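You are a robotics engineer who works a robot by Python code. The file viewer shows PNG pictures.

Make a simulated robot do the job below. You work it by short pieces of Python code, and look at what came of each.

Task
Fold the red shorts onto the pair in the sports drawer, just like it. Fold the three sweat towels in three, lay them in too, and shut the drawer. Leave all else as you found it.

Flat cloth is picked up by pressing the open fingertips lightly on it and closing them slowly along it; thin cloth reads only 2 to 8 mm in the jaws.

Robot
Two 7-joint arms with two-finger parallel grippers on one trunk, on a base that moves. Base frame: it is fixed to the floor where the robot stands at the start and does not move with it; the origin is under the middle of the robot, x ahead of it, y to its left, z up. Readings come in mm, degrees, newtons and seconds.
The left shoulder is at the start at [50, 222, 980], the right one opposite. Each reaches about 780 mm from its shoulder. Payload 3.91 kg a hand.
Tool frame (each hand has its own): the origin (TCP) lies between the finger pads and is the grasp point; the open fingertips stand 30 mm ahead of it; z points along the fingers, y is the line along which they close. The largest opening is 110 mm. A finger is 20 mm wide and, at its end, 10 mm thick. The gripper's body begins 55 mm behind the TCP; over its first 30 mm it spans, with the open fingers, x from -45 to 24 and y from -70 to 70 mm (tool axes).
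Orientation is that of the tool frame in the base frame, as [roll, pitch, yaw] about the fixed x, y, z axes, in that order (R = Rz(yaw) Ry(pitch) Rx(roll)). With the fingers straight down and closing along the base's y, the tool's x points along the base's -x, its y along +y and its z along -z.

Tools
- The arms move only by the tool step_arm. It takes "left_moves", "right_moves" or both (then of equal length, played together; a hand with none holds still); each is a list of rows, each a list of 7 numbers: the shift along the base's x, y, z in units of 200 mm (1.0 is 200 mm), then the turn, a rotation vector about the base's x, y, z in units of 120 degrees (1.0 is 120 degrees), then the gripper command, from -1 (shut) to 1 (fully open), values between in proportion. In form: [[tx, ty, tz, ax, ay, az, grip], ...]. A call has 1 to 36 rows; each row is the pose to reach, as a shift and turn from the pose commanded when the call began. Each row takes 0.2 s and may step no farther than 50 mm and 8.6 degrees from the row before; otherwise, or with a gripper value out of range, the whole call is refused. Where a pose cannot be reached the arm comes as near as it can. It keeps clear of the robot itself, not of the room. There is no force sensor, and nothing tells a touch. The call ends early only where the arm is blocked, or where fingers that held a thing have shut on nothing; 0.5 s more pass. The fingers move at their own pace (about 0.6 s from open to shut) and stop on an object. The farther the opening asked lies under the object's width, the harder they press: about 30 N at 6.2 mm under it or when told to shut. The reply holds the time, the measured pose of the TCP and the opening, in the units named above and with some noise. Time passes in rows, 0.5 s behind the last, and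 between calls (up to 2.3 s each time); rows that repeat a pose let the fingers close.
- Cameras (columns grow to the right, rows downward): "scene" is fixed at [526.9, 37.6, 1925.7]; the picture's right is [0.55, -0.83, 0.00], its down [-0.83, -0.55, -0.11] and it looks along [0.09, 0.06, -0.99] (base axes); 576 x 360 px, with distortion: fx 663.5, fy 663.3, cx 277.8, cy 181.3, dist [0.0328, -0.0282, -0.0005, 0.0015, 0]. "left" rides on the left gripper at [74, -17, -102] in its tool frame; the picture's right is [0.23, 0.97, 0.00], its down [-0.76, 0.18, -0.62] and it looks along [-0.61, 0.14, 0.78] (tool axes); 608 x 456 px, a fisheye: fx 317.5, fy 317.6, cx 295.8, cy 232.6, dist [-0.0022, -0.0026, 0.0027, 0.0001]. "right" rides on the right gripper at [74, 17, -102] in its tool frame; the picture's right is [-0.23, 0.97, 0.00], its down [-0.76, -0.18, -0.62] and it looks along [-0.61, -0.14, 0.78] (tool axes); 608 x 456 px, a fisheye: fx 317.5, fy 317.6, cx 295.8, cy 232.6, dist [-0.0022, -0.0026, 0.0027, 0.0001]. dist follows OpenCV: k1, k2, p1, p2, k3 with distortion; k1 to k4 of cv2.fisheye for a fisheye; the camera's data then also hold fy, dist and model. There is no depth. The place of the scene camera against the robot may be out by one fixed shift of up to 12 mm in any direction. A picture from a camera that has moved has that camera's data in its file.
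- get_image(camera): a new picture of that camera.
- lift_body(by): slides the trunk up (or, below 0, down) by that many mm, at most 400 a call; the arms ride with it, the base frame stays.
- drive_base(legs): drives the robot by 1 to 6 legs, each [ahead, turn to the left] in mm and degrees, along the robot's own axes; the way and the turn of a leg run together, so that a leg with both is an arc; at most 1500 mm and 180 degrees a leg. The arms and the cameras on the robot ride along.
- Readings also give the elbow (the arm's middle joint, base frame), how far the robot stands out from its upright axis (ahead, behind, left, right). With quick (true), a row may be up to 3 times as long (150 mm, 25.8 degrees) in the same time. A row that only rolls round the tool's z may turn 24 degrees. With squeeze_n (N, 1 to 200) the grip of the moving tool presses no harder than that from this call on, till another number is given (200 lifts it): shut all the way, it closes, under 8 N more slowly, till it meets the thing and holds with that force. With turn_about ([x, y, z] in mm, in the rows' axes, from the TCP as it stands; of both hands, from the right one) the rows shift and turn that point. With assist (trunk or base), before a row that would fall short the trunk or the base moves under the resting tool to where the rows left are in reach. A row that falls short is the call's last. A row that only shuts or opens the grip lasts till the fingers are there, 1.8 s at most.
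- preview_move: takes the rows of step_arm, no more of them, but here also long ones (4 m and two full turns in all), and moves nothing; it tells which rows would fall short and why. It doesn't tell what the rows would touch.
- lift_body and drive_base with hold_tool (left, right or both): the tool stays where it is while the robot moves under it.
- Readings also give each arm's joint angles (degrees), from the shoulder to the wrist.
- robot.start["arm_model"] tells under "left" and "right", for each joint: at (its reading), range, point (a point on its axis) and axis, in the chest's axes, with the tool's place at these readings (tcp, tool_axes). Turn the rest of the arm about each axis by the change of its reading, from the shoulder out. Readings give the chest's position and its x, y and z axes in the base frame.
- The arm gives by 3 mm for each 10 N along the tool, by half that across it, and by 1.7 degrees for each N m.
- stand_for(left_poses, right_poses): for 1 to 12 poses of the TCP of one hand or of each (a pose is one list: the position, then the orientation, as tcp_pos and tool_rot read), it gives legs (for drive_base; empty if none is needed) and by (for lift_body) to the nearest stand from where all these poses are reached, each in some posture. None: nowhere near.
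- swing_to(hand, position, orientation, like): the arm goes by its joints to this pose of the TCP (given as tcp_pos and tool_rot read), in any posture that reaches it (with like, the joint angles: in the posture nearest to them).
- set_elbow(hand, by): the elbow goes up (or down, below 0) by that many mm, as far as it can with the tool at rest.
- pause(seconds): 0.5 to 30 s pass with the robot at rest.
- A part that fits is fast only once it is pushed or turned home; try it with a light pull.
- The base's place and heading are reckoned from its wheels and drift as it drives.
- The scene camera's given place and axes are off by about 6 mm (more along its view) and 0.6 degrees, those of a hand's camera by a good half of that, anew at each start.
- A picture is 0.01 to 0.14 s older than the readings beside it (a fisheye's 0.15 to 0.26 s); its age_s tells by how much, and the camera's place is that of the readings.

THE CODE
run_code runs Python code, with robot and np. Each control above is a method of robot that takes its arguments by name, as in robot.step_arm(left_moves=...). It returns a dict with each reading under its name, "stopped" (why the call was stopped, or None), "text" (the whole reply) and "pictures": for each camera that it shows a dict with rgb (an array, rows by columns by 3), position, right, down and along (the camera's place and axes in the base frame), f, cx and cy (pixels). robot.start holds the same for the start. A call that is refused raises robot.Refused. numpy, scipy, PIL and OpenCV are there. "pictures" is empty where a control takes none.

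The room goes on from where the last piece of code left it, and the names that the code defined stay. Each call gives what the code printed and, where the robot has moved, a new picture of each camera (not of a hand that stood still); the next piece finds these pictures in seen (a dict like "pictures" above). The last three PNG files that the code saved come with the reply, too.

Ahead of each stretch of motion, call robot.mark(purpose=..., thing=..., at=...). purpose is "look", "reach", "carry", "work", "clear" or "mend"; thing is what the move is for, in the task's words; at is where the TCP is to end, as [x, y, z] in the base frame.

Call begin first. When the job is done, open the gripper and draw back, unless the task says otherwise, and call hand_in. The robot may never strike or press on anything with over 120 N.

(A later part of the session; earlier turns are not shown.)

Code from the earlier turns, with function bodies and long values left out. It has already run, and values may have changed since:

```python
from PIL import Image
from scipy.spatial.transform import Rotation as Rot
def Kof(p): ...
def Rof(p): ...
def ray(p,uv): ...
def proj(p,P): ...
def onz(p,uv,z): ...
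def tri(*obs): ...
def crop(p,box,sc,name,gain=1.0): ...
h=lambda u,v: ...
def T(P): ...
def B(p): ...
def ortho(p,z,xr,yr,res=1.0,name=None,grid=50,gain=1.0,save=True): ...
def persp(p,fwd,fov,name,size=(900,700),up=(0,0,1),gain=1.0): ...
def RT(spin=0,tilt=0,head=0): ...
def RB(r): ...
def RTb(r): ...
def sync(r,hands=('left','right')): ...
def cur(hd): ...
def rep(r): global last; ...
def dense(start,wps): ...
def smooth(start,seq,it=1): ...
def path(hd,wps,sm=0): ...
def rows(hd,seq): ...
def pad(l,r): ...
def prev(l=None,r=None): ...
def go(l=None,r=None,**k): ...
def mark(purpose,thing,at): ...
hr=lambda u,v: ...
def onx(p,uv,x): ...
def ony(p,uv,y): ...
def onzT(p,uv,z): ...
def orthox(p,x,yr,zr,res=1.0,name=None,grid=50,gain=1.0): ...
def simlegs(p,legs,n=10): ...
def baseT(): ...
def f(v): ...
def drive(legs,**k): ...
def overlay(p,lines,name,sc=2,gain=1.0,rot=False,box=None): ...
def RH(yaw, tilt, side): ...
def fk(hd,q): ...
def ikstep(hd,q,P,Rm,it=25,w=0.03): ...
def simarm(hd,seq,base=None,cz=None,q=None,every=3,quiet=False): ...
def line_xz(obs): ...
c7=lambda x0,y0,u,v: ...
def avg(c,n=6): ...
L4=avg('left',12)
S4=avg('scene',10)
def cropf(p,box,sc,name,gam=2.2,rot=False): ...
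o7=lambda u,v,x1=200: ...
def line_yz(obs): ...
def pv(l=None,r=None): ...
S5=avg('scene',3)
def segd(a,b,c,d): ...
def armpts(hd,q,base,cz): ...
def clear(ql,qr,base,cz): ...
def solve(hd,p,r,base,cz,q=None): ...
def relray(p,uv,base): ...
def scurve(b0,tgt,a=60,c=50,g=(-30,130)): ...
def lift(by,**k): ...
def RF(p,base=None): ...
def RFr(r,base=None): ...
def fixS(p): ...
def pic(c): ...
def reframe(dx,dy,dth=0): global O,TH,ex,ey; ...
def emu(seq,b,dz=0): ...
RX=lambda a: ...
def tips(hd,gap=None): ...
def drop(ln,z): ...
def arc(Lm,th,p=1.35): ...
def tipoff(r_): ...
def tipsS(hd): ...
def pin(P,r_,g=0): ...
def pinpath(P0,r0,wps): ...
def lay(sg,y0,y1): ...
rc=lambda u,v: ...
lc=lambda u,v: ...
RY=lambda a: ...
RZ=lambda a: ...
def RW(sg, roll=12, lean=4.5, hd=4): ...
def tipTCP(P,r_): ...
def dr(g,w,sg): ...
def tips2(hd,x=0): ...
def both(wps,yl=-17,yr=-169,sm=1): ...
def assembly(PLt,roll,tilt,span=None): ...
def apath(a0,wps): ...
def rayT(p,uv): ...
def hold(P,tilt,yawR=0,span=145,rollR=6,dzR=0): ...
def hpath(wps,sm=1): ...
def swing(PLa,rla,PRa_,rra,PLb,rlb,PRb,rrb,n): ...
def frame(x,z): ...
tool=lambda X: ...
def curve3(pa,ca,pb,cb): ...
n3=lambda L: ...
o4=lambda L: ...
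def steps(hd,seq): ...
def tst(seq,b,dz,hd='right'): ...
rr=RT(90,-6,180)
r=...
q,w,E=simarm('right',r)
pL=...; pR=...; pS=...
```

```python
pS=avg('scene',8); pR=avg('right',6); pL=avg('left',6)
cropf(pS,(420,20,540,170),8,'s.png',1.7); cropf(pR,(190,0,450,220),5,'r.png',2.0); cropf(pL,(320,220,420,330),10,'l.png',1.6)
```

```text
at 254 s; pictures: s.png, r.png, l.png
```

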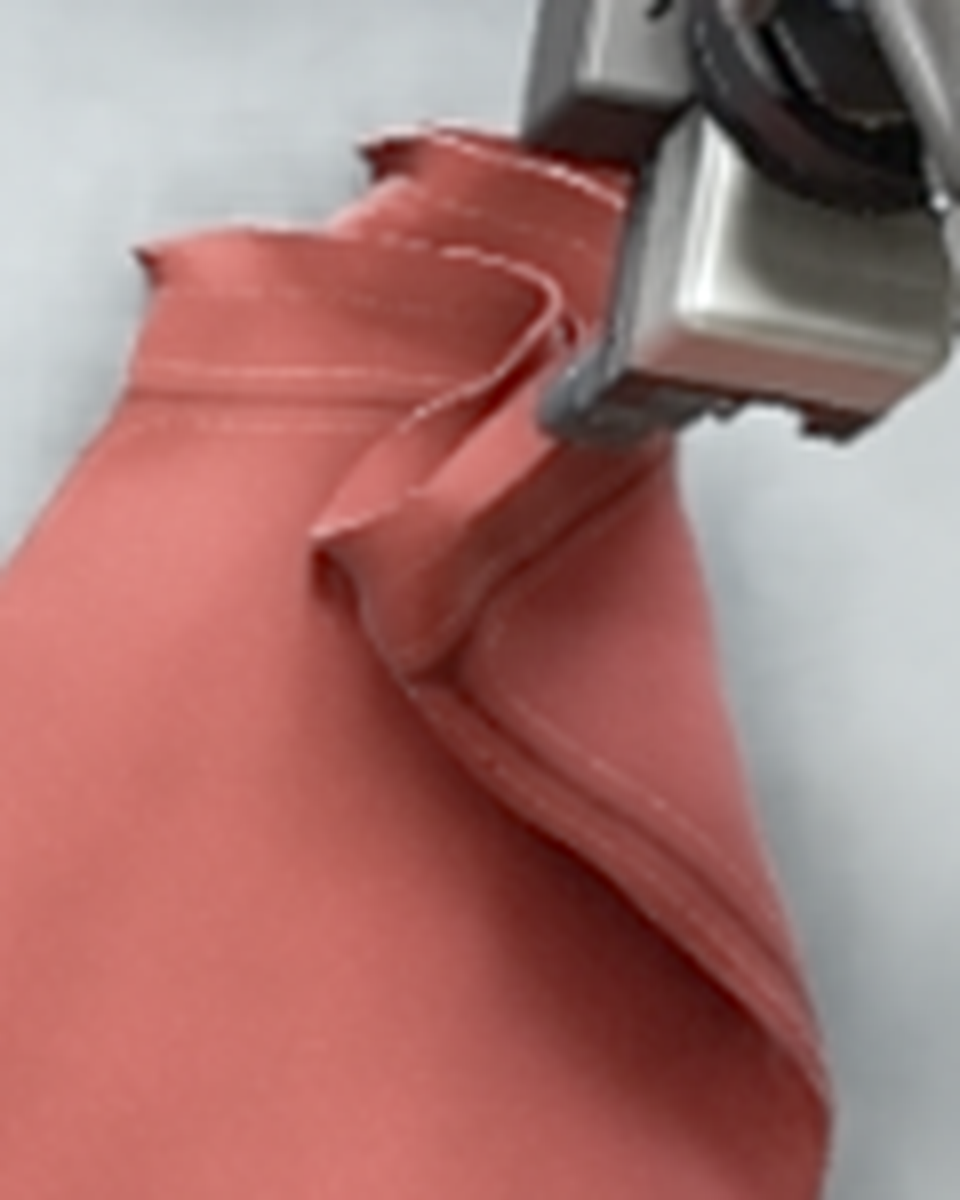

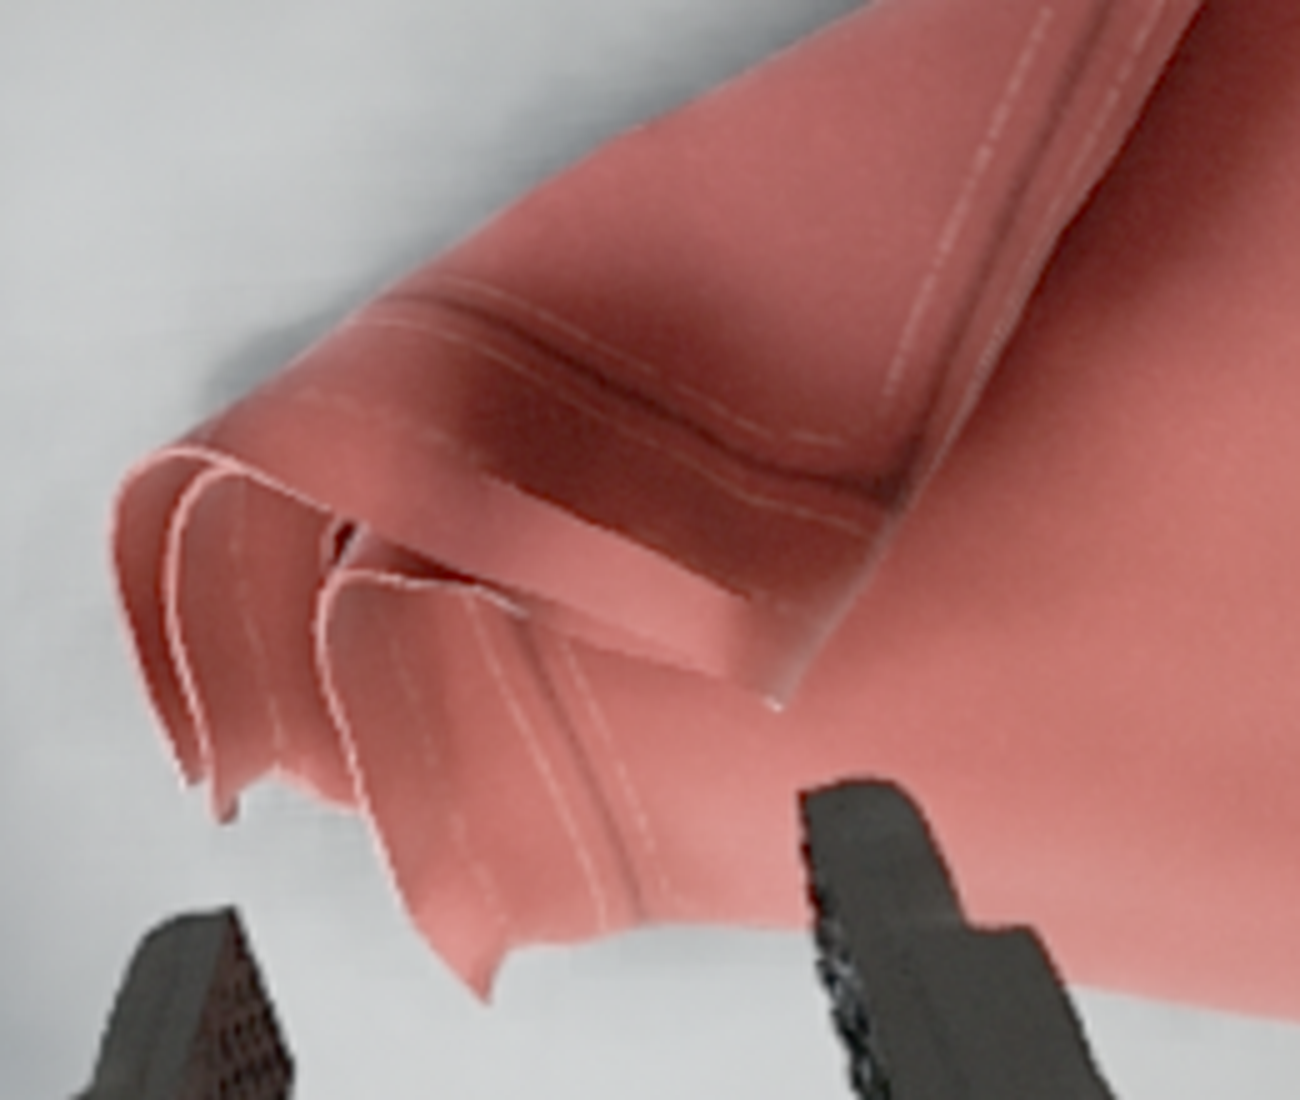

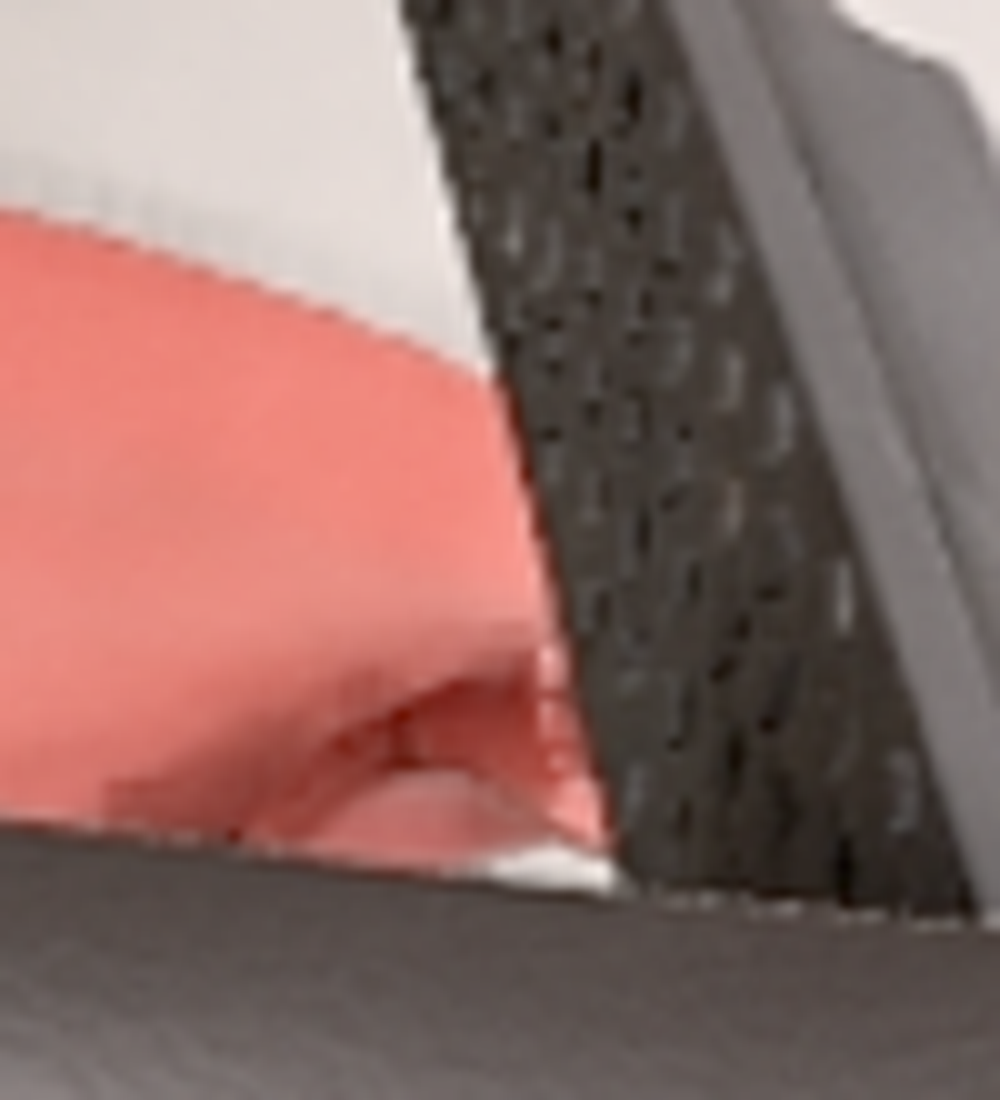

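```python
sc=lambda u,v:(420+u/8-.44,20+v/8-.44); rc=lambda u,v:(190+u/5-.4,v/5-.4)
for nm,a,b in(('corner',(315,538),(778,706)),('seamX',(450,668),(895,497)),('topcorner',(138,252),(487,1000)),('lowcorner',(362,150),(228,820)),('topbend',(556,295),(325,600)),('bandseam outer',(130,395),(640,920))):
    X,e=tri((pS,sc(*a)),(pR,rc(*b))); print(nm,T(X).round(0),e)
```

```text
corner [ 352. -236.  828.] [0.4, 0.4]
seamX [ 329. -268.  830.] [0.0, 0.0]
topcorner [ 409. -191.  823.] [0.5, 0.5]
lowcorner [ 442. -234.  820.] [1.7, 1.7]
topbend [ 410. -274.  842.] [2.0, 2.0]
bandseam outer [ 380. -196.  814.] [0.3, 0.3]
(pa, ca, pb, cb)
at 254 s; pictures: none, as the robot has not moved
```

```python
def jaw(tip,r_,g):
    "TCP for the lower finger's inner tip at tip"
    M=r_.as_matrix(); u=M[:,1]*np.sign(M[2,1]); return (np.array(tip,float)-30*M[:,2]+g/2*u,r_,g)
hD=np.array([np.cos(np.radians(-81)),np.sin(np.radians(-81)),0]); rD=RT(189,45,-81)
C=np.array([352,-236,816.])
r=path('right',[(jaw(C-14*hD+[0,0,45],rD,34)[0],rD,34,14),(*jaw(C-10*hD,rD,34),3)],1)
print(steps('right',r),pv(None,r)); q,w,E=simarm('right',r)
if w<3:
    mark('reach','red shorts',r[-1][0]); o=go(None,r)
    pS=avg('scene',5); pR=avg('right',5)
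    cropf(pS,(400,10,540,170),7,'s.png',1.7); cropf(pR,(100,50,500,350),3,'r.png',2.2)
```

```text
(np.float64(15.1), np.float64(7.6)) right hand would fall short: row 6, 7, 8, 9 (row 6: joint 4 at its end (1 is at the shoulder); short by 6.0 mm and 8.0 degrees; another posture of the arm reaches the last pose; with assist the robot looks for a place from which the rows are in reach)
0 [ 382. -259.  952.] [  98.    6. -119.   30.  -64.   87.  103.] err 0 0 elb [ 113. -329. 1164.]
3 [ 375. -248.  938.] [  90.   -9. -112.    3.  -80.   97.   75.] err 2 0 elb [ 108. -248. 1124.]
6 [ 367. -238.  925.] [  89.   -9. -112.   13.  -88.   99.   63.] err 7 0 elb [ 108. -249. 1122.]
9 [ 359. -227.  912.] [  84.  -18. -113.    3.  -99.   99.   41.] err 3 0 elb [  93. -206. 1097.]
12 [ 351. -217.  899.] [  80.  -19.  -98.    3. -125.   96.   24.] err 21 2 elb [  88. -198. 1085.]
15 [ 349. -216.  864.] [  76.  -19.  -89.    3. -138.   91.   19.] err 27 2 elb [  84. -198. 1066.]
16 [ 349. -217.  849.] [  74.  -19. -100.    3. -128.   90.   20.] err 24 2 elb [  81. -198. 1057.]
at 254 s; pictures: scene
```

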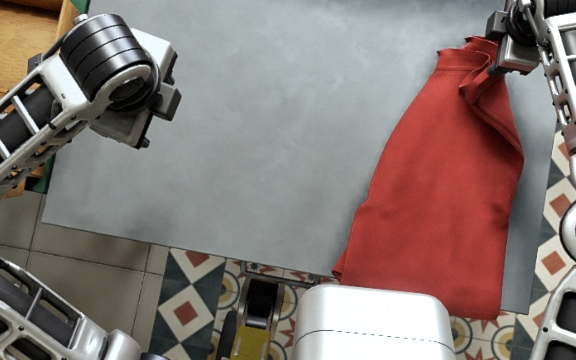

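```python
hh=-64; hD=np.array([np.cos(np.radians(hh)),np.sin(np.radians(hh)),0]); rD=RT(270+hh,45,hh)
C=np.array([351,-238,816.])
r=path('right',[(jaw(C-14*hD+[0,0,45],rD,34)[0],rD,34,11),(*jaw(C-11*hD,rD,34),3)],1)
t=pv(None,r); print(steps('right',r),t); q,w,E=simarm('right',r)
if 'every row' in t:
    mark('reach','red shorts',r[-1][0]); o=go(None,r)
    pS=avg('scene',5); pR=avg('right',5)
    cropf(pS,(400,10,540,170),7,'s.png',1.7); cropf(pR,(100,50,500,350),3,'r.png',2.2)
```

```text
(np.float64(15.0), np.float64(11.0)) every row is in reach
0 [ 381. -258.  950.] [  98.    6. -119.   30.  -65.   87.  101.] err 0 0 elb [ 113. -328. 1165.]
3 [ 369. -246.  934.] [  93.   -1. -113.   26.  -83.   94.   75.] err 0 0 elb [ 114. -290. 1142.]
6 [ 357. -233.  917.] [  92.   -1. -114.   39.  -96.   95.   58.] err 0 0 elb [ 114. -289. 1136.]
9 [ 345. -221.  900.] [  92.    1. -117.   56. -107.   93.   42.] err 0 0 elb [ 115. -300. 1136.]
12 [ 342. -219.  864.] [  88.    1. -118.   58. -115.   91.   37.] err 0 0 elb [ 114. -302. 1114.]
13 [ 342. -220.  849.] [  86.    1. -118.   57. -116.   90.   37.] err 0 0 elb [ 113. -300. 1103.]
Traceback (most recent call last):
  File "code103", line 6, in <module>
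    mark('reach','red shorts',r[-1][0]); o=go(None,r)
                                           ~~^^^^^^^^
  File "code4", line 69, in go
    o=robot.step_arm(**kw)
Refused: row 1 steps farther than a row can; nothing moved
at 254 s; pictures: scene
```

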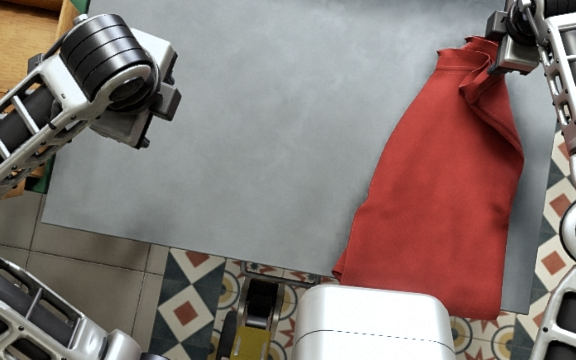

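```python
r=path('right',[(jaw(C-14*hD+[0,0,45],rD,34)[0],rD,34,15),(*jaw(C-11*hD,rD,34),3)],1)
t=pv(None,r); print(steps('right',r),t)
if 'every row' in t:
    mark('reach','red shorts',r[-1][0]); o=go(None,r)
    pS=avg('scene',5); pR=avg('right',5)
    cropf(pS,(400,10,540,170),7,'s.png',1.7); cropf(pR,(100,50,500,350),3,'r.png',2.2)
```

```text
(np.float64(15.0), np.float64(8.1)) every row is in reach
t 257.9 stopped None
  left T [ 155.2  189.7 1180.8] cmd [ 155.1  189.6 1180.6] gap 68.4 q [134.1, 55.0, -102.0, 97.7, 118.2, -110.5, -55.1] elb [ -46.  365. 1261.]
  right T [ 341.7 -219.5  848.4] cmd [ 342.1 -219.9  849.2] gap 32.4 q [89.9, -1.3, -126.6, 57.3, -107.6, 85.5, 39.7] elb [ 115. -289. 1121.]
  base T [-233.  -91.] -0.1 chest z 1133.7 out [630.0, 290.0, 520.0, 290.0]
at 258 s; pictures: scene, right, s.png, r.png
```

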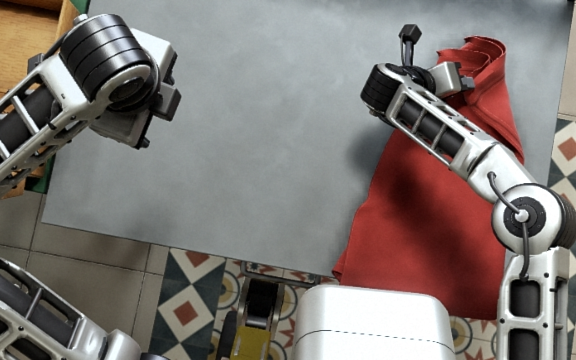

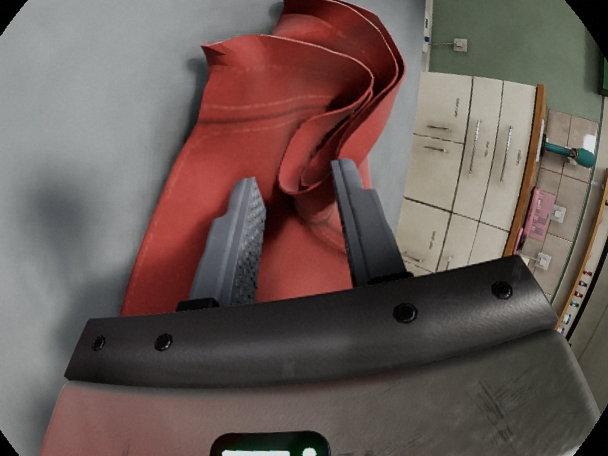

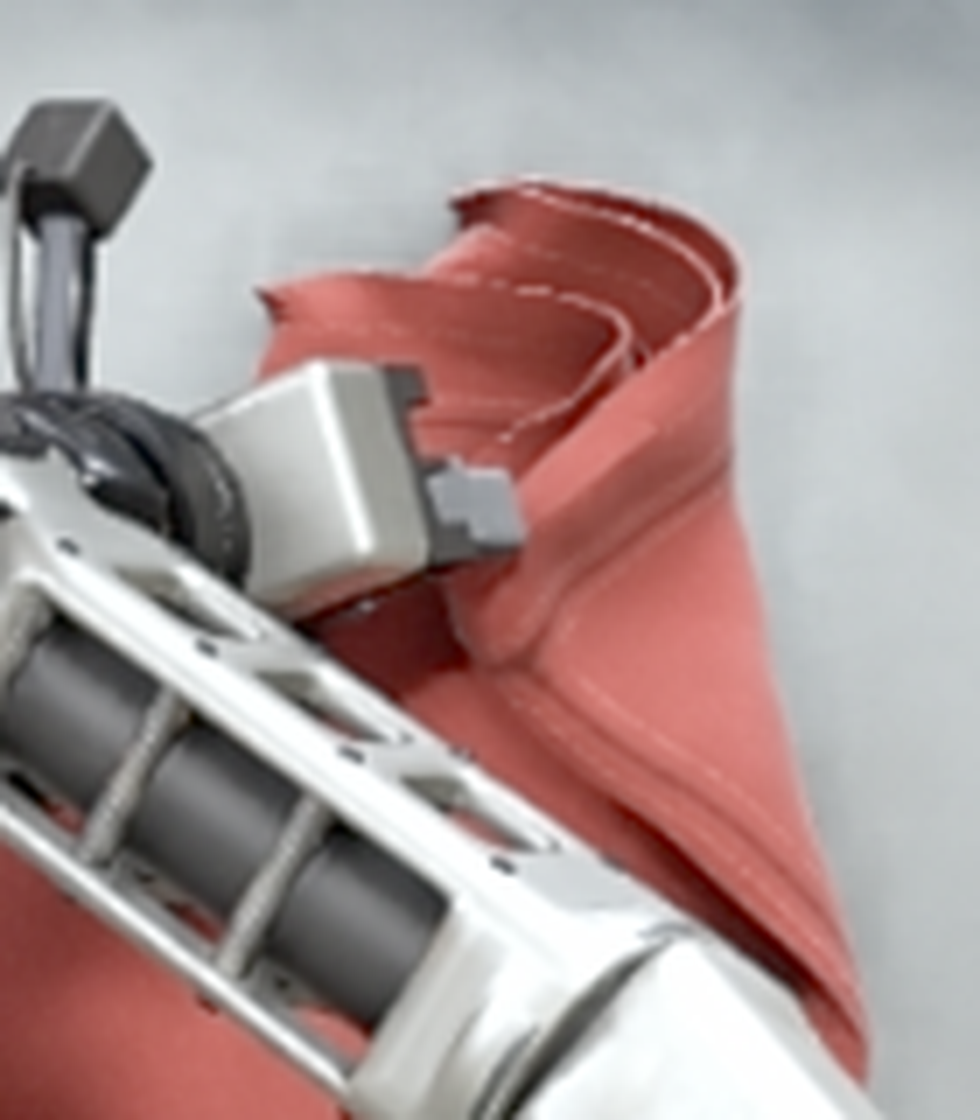

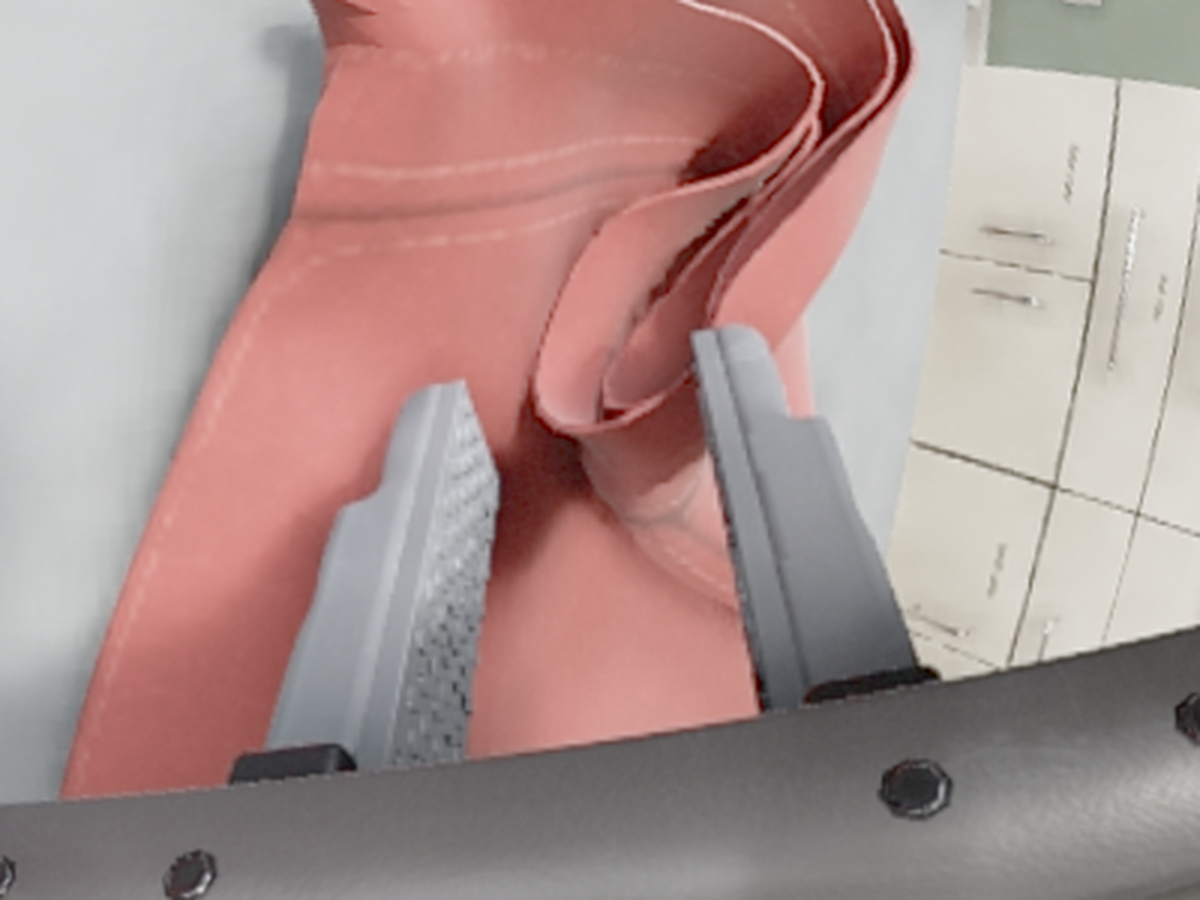

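```python
pS0=Image.open('s.png')
cur_r=pR
# the earlier scene picture is gone; the loop has not moved, so use a ray from the fixed camera
pSn=avg('scene',2)
edge=[sc(556,295),sc(490,385),sc(410,420),sc(370,455),sc(340,490),sc(315,540),sc(315,590)]
rc2=lambda u,v:(100+u/3-.33,50+v/3-.33)
for uv in [(820,90),(760,165),(620,210),(575,280),(545,340),(535,400),(570,430)]:
    X,e=curve3(pR,[rc2(*uv)],pSn,edge)[0]; print(uv,T(X).round(0),e)
print('seamX',T(tri((pR,rc2(685,515)),(pSn,sc(450,668)))[0]))
p_,r_,g_=cur('right'); M=r_.as_matrix()
for s in(1,-1):
    for a in(10,-10): print(s,a,(p_+M@np.array([a,s*16.2,30])).round(0))
```

```text
(820, 90) [ 408. -274.  840.] 0.1
(760, 165) [ 393. -267.  834.] 0.1
(620, 210) [ 383. -253.  816.] 0.0
(575, 280) [ 370. -244.  815.] 0.1
(545, 340) [ 360. -241.  813.] 0.0
(535, 400) [ 349. -241.  811.] 0.1
(570, 430) [ 347. -238.  824.] 0.0
seamX [ 329.18047193 -267.5993854   827.4       ]
1 10 [ 365. -245.  839.]
1 -10 [ 347. -254.  839.]
-1 10 [ 355. -224.  817.]
-1 -10 [ 337. -233.  817.]
at 258 s; pictures: none, as the robot has not moved
```

```python
N=np.array([351,-240,811.5])
r=path('right',[(*jaw(N-9*hD,rD,38),2),(*jaw(N+11*hD,rD,38),4),(*jaw(N+13*hD+[0,0,2],rD,0),6),(None,None,0,1)],0)
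t=pv(None,r); print(steps('right',r),t)
if 'every row' in t:
    mark('reach','red shorts',r[-1][0]); o=go(None,r)
    pS=avg('scene',5); pR=avg('right',5)
    cropf(pS,(400,10,540,170),7,'s.png',1.7); cropf(pR,(100,50,500,350),3,'r.png',2.2)
```

```text
(np.float64(5.0), np.float64(0.0)) every row is in reach
t 260.6 stopped None
  left T [ 155.1  189.6 1180.9] cmd [ 155.1  189.6 1180.6] gap 68.4 q [134.1, 55.0, -102.0, 97.7, 118.2, -110.5, -55.1] elb [ -46.  365. 1261.]
  right T [ 347.1 -233.1  835.9] cmd [ 347.4 -232.6  834.7] gap 2.5 q [88.3, -0.4, -127.3, 55.6, -108.6, 83.6, 38.7] elb [ 115. -294. 1113.]
  base T [-233.  -91.] -0.1 chest z 1133.7 out [640.0, 290.0, 520.0, 290.0]
at 261 s; pictures: scene, right, s.png, r.png
```

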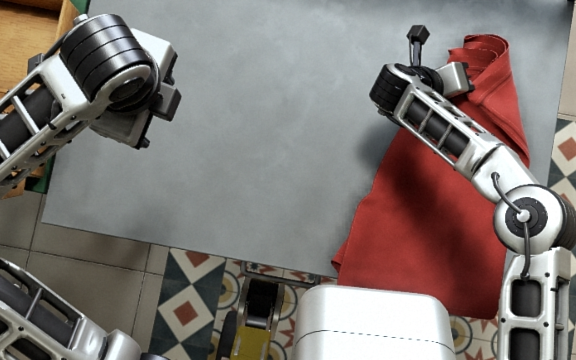

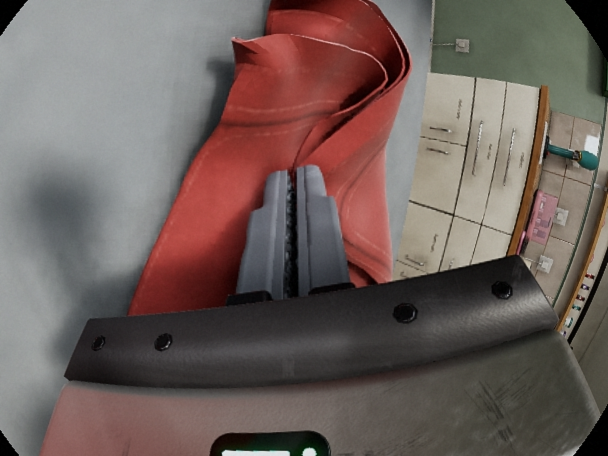

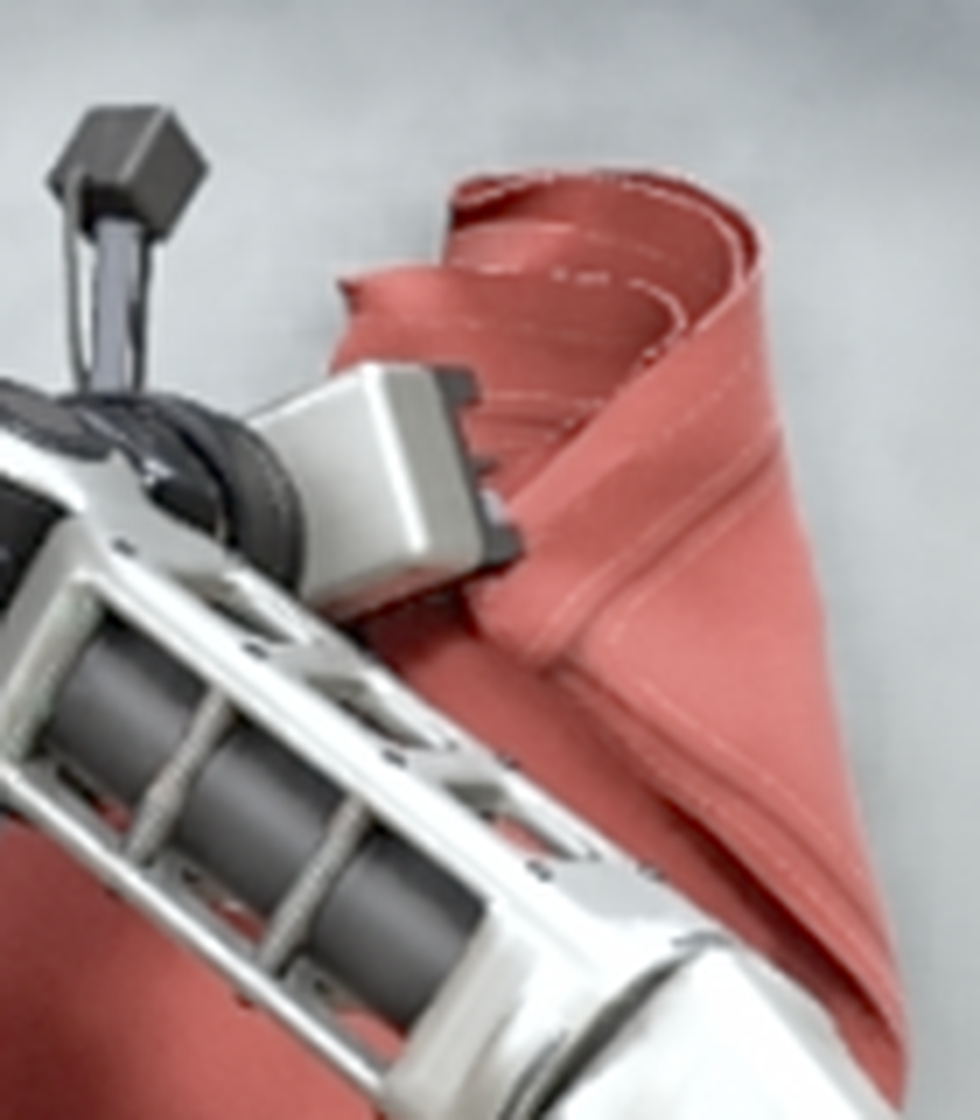

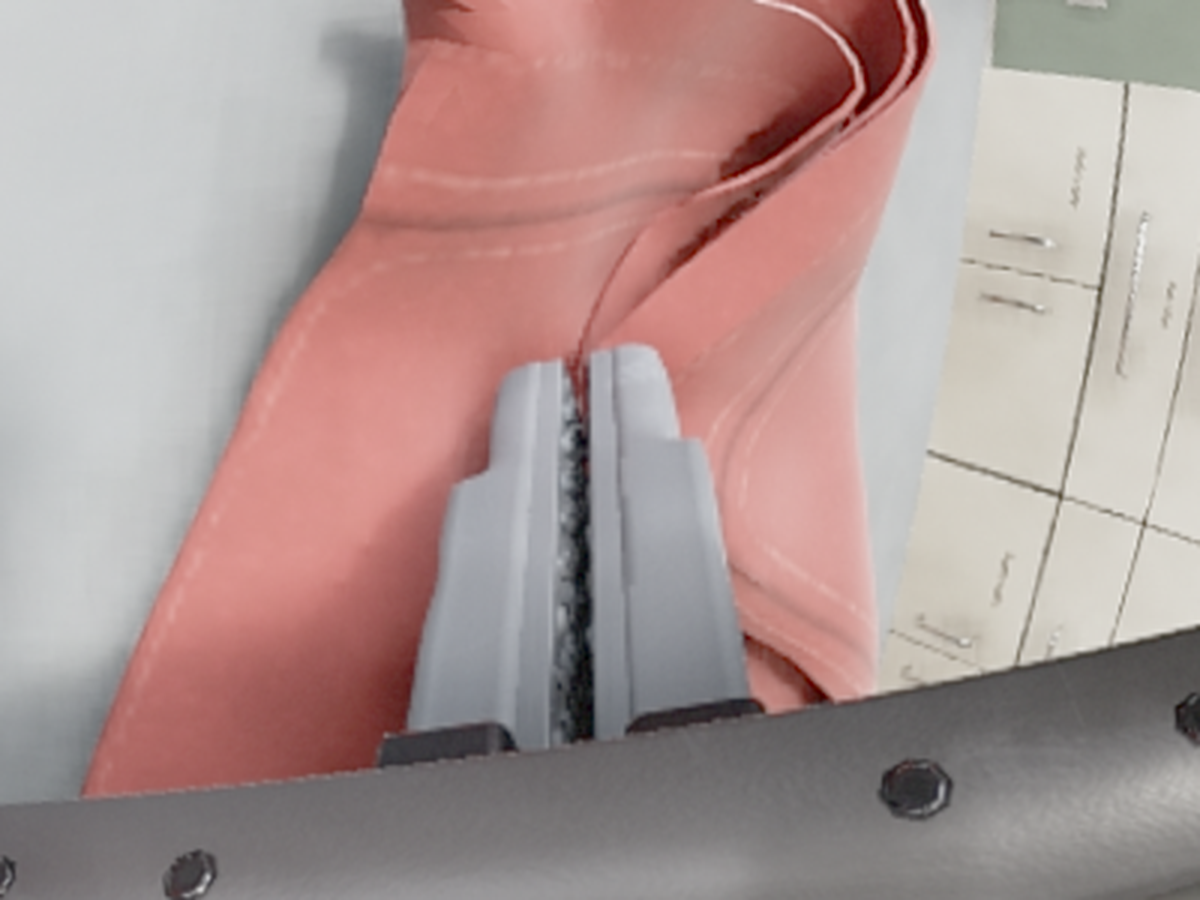

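```python
rE=RT(200,19,0); rM=Rot.from_rotvec((rE*rD.inv()).as_rotvec()*0.6)*rD; rM1=Rot.from_rotvec((rE*rD.inv()).as_rotvec()*0.25)*rD
r=path('right',[(*pin((364,-280,868),rM1),3),(*pin((384,-342,888),rM),4),(*pin((406,-394,852),rE),4),(*pin((415,-414,814),rE),4)],1)
t=pv(None,r); print(steps('right',r),t); q,w,E=simarm('right',r)
if 'every row' in t:
    mark('work','red shorts',r[-1][0]); o=go(None,r)
    pS=avg('scene',5); pR=avg('right',5)
    ortho(pS,808,(-100,500),(-460,0),0.5,'s.png',gain=1.5); cropf(pR,(0,0,608,456),2,'r.png',2.2)
```

```text
(np.float64(21.6), np.float64(4.2)) every row is in reach
0 [ 350. -244.  853.] [  90.    5. -122.   60. -111.   84.   38.] err 0 0 elb [ 115. -321. 1123.]
3 [ 361. -284.  895.] [  94.   19. -113.   70. -111.   81.   33.] err 0 0 elb [ 105. -391. 1144.]
6 [ 376. -334.  908.] [  93.   30. -105.   70. -108.   74.   23.] err 0 0 elb [  84. -445. 1140.]
9 [ 392. -379.  885.] [  86.   36.  -97.   63. -101.   65.   10.] err 0 0 elb [  67. -474. 1114.]
12 [ 402. -404.  858.] [ 81.  36. -93.  54. -98.  61.   0.] err 0 0 elb [  65. -473. 1093.]
14 [ 407. -414.  839.] [ 78.  35. -91.  49. -98.  59.  -3.] err 0 0 elb [  68. -466. 1081.]
t 264.0 stopped None
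  left T [ 155.   189.8 1180.9] cmd [ 155.1  189.6 1180.6] gap 68.4 q [134.1, 55.0, -102.0, 97.7, 118.2, -110.5, -55.1] elb [ -46.  365. 1261.]
  right T [ 405.8 -413.4  839.3] cmd [ 406.5 -414.   838.6] gap 2.5 q [84.9, 34.7, -107.3, 50.5, -86.2, 53.3, -2.1] elb [  73. -466. 1105.]
  base T [-233.  -91.] -0.1 chest z 1133.8 out [690.0, 290.0, 520.0, 440.0]
at 264 s; pictures: scene, right, s.png, r.png
```

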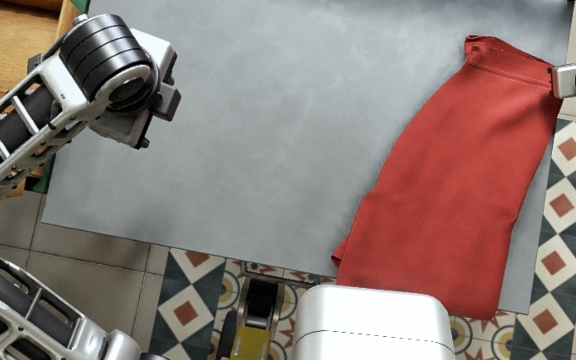

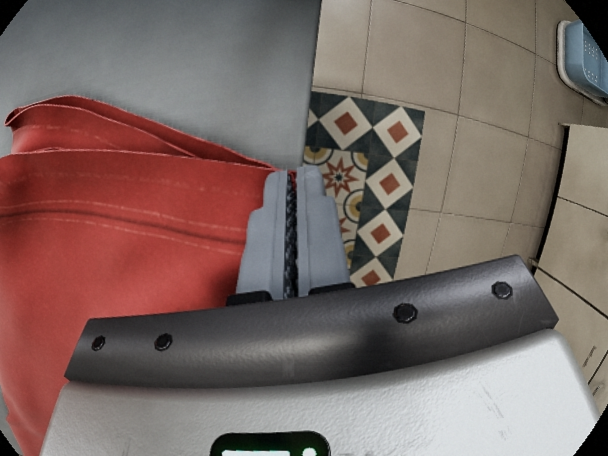

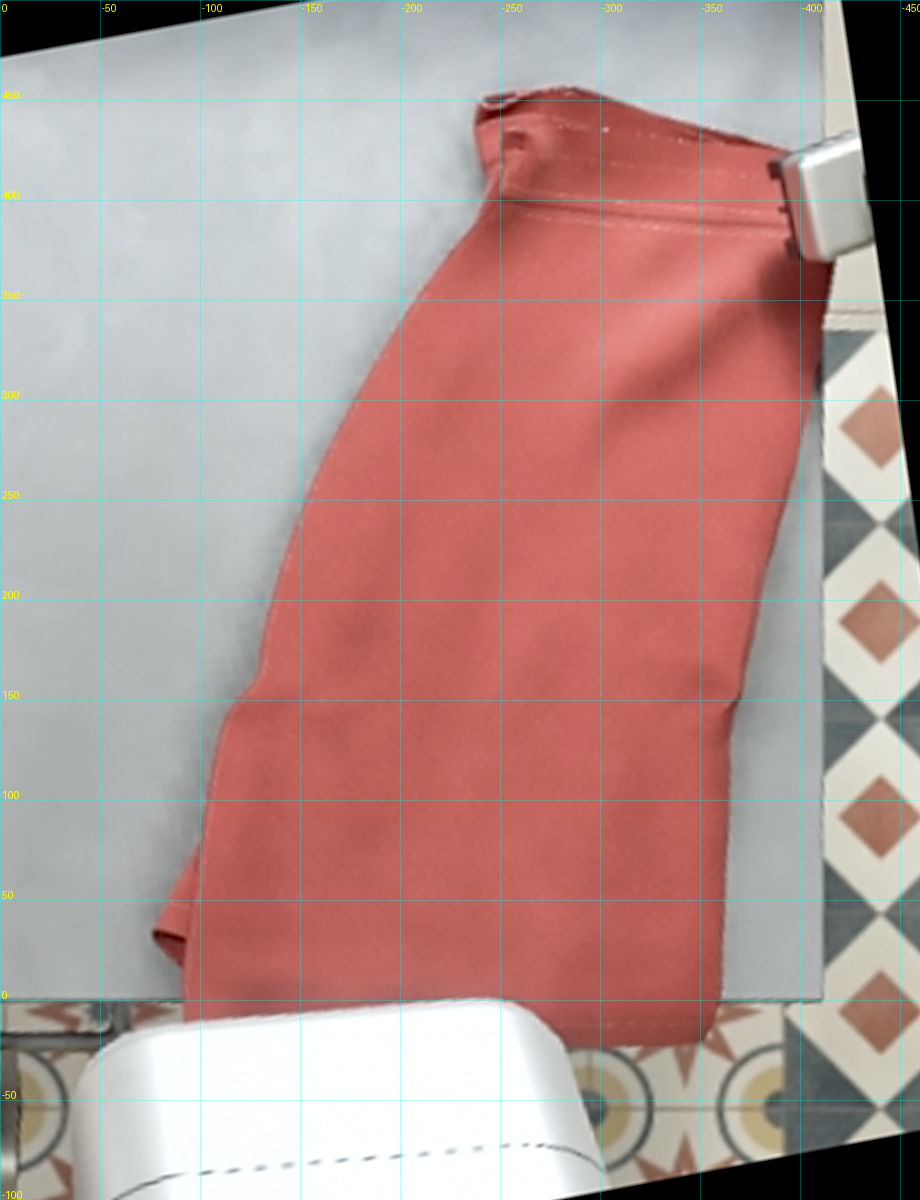

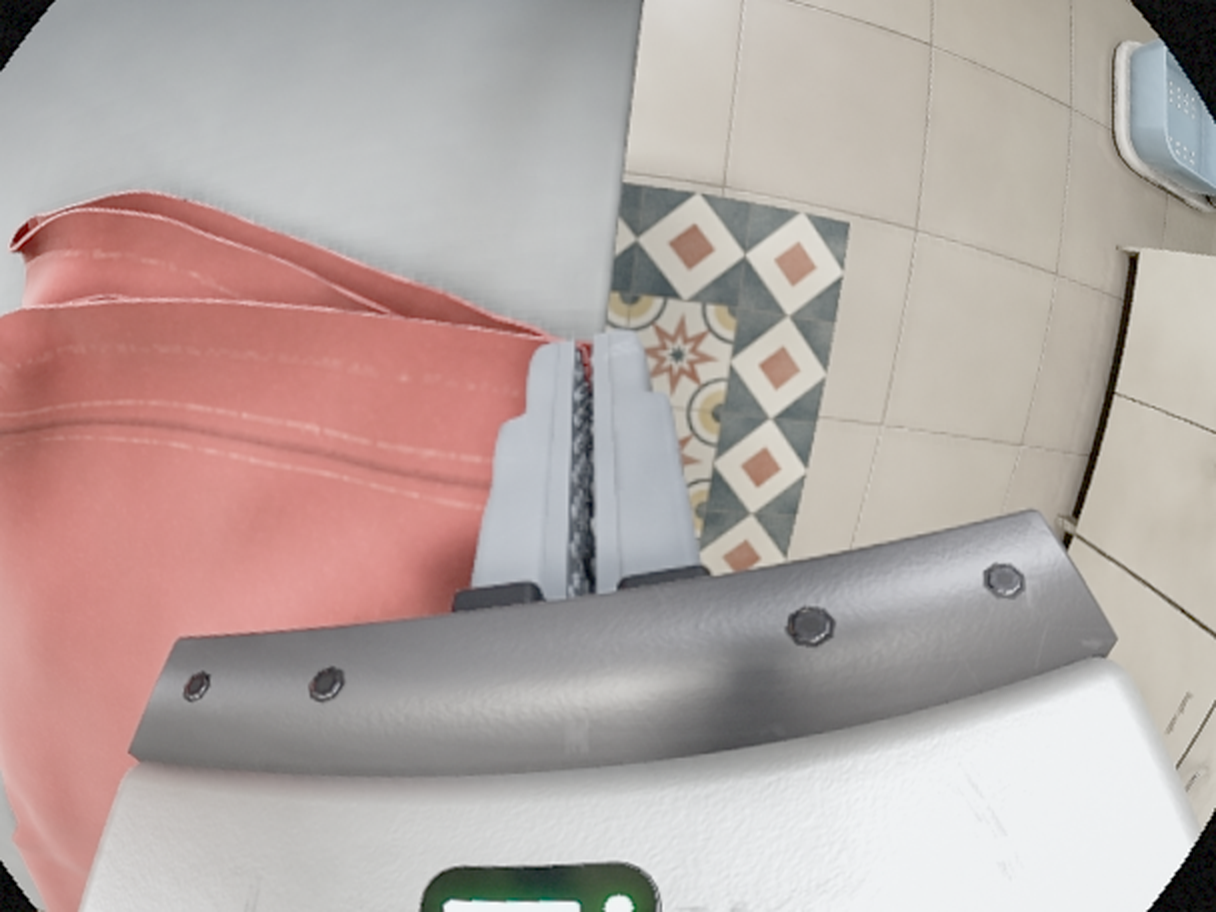

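```python
r=path('right',[(*pin((417,-423,815),rE,22),2),(*pin((415,-425,850),rE,26),2),(*pin((300,-380,960),RT(215,15,0),50),5)],0)
t=pv(None,r); print(steps('right',r),t)
if 'every row' in t:
    mark('clear','red shorts',r[-1][0]); o=go(None,r)
    pS=avg('scene',5); pR=avg('right',5)
    ortho(pS,808,(-100,500),(-460,0),0.5,'s.png',gain=1.5); cropf(pR,(0,0,608,456),2,'r.png',2.2)
```

```text
(np.float64(32.9), np.float64(3.1)) every row is in reach
t 266.6 stopped None
  left T [ 155.4  189.6 1180.7] cmd [ 155.1  189.6 1180.6] gap 68.4 q [134.2, 54.9, -102.0, 97.5, 118.3, -110.6, -55.2] elb [ -46.  365. 1260.]
  right T [ 292.9 -380.1  985. ] cmd [ 293.3 -380.   985.1] gap 49.7 q [108.7, 53.3, -109.3, 93.0, -88.7, 73.6, 4.4] elb [   4. -539. 1188.]
  base T [-233.  -91.] -0.1 chest z 1132.7 out [590.0, 290.0, 520.0, 520.0]
at 267 s; pictures: scene, right, s.png, r.png
```

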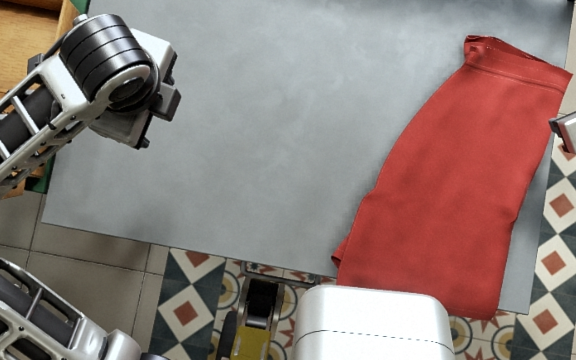

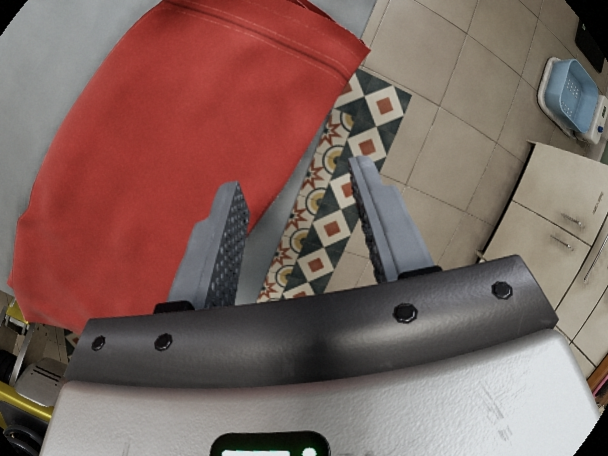

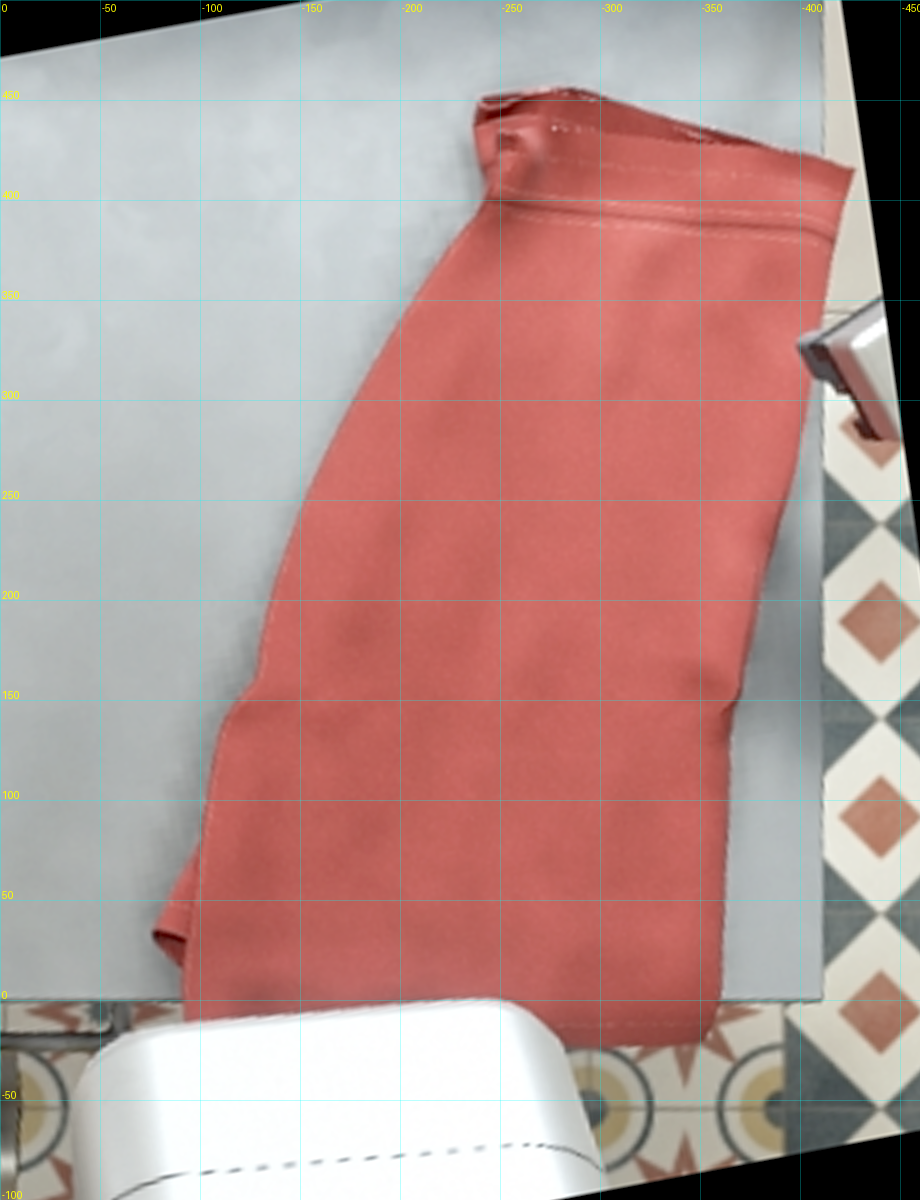

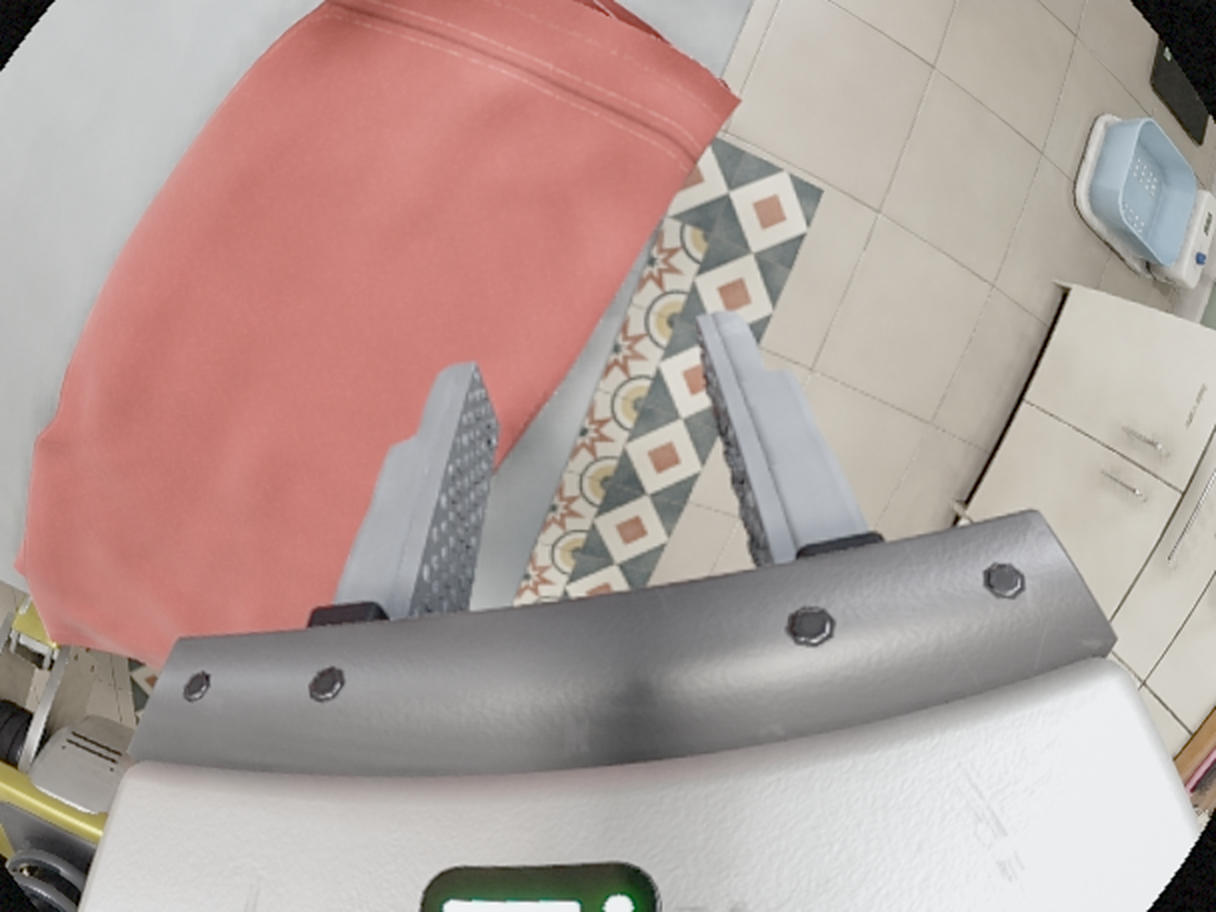

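```python
import os,glob
print(os.getcwd(),sorted(glob.glob('*.png'),key=os.path.getmtime))
for k,v in list(globals().items()):
    if isinstance(v,dict) and 'rgb' in v: print(k,v['rgb'].shape,T(v['position']).round(0))
```

```text
/workdir/runs/start0 ['scene0.png', 'right0.png', 'left0.png', 'o.png', 'c1.png', 'c2.png', 'c.png', 'a.png', 'b.png', 'l.png', 's.png', 'r.png']
S (360, 576, 3) [  27.    4. 1926.]
L (456, 608, 3) [-110.  221. 1089.]
R (456, 608, 3) [-152.  -46. 1105.]
LK1 (456, 608, 3) [-139.  174. 1161.]
R1 (456, 608, 3) [-287.  -82. 1105.]
L1 (456, 608, 3) [-361.  126. 1161.]
R2 (456, 608, 3) [-188. -112.  747.]
L2 (456, 608, 3) [-321.  144. 1182.]
L3 (456, 608, 3) [-319.  144. 1181.]
S3 (360, 576, 3) [  27.    4. 1926.]
S4 (360, 576, 3) [  27.    4. 1926.]
L4 (456, 608, 3) [-446.  144. 1182.]
pS (360, 576, 3) [  24.   12. 1926.]
pL (456, 608, 3) [ 151.  265. 1283.]
S5 (360, 576, 3) [  27.    4. 1926.]
S6 (360, 576, 3) [  27.    4. 1926.]
L6 (456, 608, 3) [ -15.  229. 1182.]
R6 (456, 608, 3) [ 48. -64. 956.]
Lg (456, 608, 3) [-30. 279. 930.]
Rg (456, 608, 3) [311. 180. 876.]
Lapex (456, 608, 3) [ -29.  -12. 1140.]
Rapex (456, 608, 3) [ 314.    3. 1002.]
Sa (360, 576, 3) [  14.   10. 1926.]
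La (456, 608, 3) [ -30.  -10. 1138.]
Ra (456, 608, 3) [ 314.    6. 1002.]
Sb (360, 576, 3) [  14.   10. 1926.]
Lb (456, 608, 3) [108. -69. 972.]
Rb (456, 608, 3) [ 123. -275.  972.]
Lc (456, 608, 3) [ 130.  -60. 1137.]
Rc (456, 608, 3) [ 129. -219. 1138.]
Ld0 (456, 608, 3) [-147.   16.  944.]
Sd (360, 576, 3) [  24.   12. 1926.]
Ld (456, 608, 3) [-147.   15.  944.]
Rd (456, 608, 3) [-157. -298.  937.]
Se (360, 576, 3) [  24.   12. 1926.]
Le (456, 608, 3) [194.  74. 992.]
Re (456, 608, 3) [ 243. -118. 1021.]
Sf (360, 576, 3) [  24.   12. 1926.]
Lf (456, 608, 3) [ -23.   76. 1263.]
Rf (456, 608, 3) [   2. -118. 1300.]
Rh (456, 608, 3) [  77. -205. 1400.]
Lh (456, 608, 3) [  38.  -22. 1495.]
Sh (360, 576, 3) [  24.   12. 1926.]
Ri (456, 608, 3) [ 122. -257. 1376.]
Si (360, 576, 3) [  24.   12. 1926.]
Rj (456, 608, 3) [  93. -171. 1334.]
Sj (360, 576, 3) [  24.   12. 1926.]
Rk (456, 608, 3) [  95. -179. 1334.]
Sm (360, 576, 3) [  24.   12. 1926.]
Lm (456, 608, 3) [  48.   77. 1446.]
Rm (456, 608, 3) [  76. -107. 1479.]
Rn (456, 608, 3) [  75. -228. 1386.]
Sn (360, 576, 3) [  24.   12. 1926.]
Ro (456, 608, 3) [ 155. -176. 1425.]
So (360, 576, 3) [  24.   12. 1926.]
Rp (456, 608, 3) [ 201. -139. 1387.]
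pR (456, 608, 3) [ 335. -351. 1102.]
cur_r (456, 608, 3) [ 382. -133.  933.]
pSn (360, 576, 3) [  24.   12. 1926.]
at 267 s; pictures: none, as the robot has not moved
```

```python
ortho(S4,695,(-400,120),(-360,360),0.6,'a.png',gain=2.0)
ortho(S5,802,(-60,520),(-420,420),0.7,'b.png',gain=1.4)
ortho(L4,695,(-400,120),(-360,360),0.6,'c.png',gain=2.0)
```

```text
at 267 s; pictures: a.png, b.png, c.png
```

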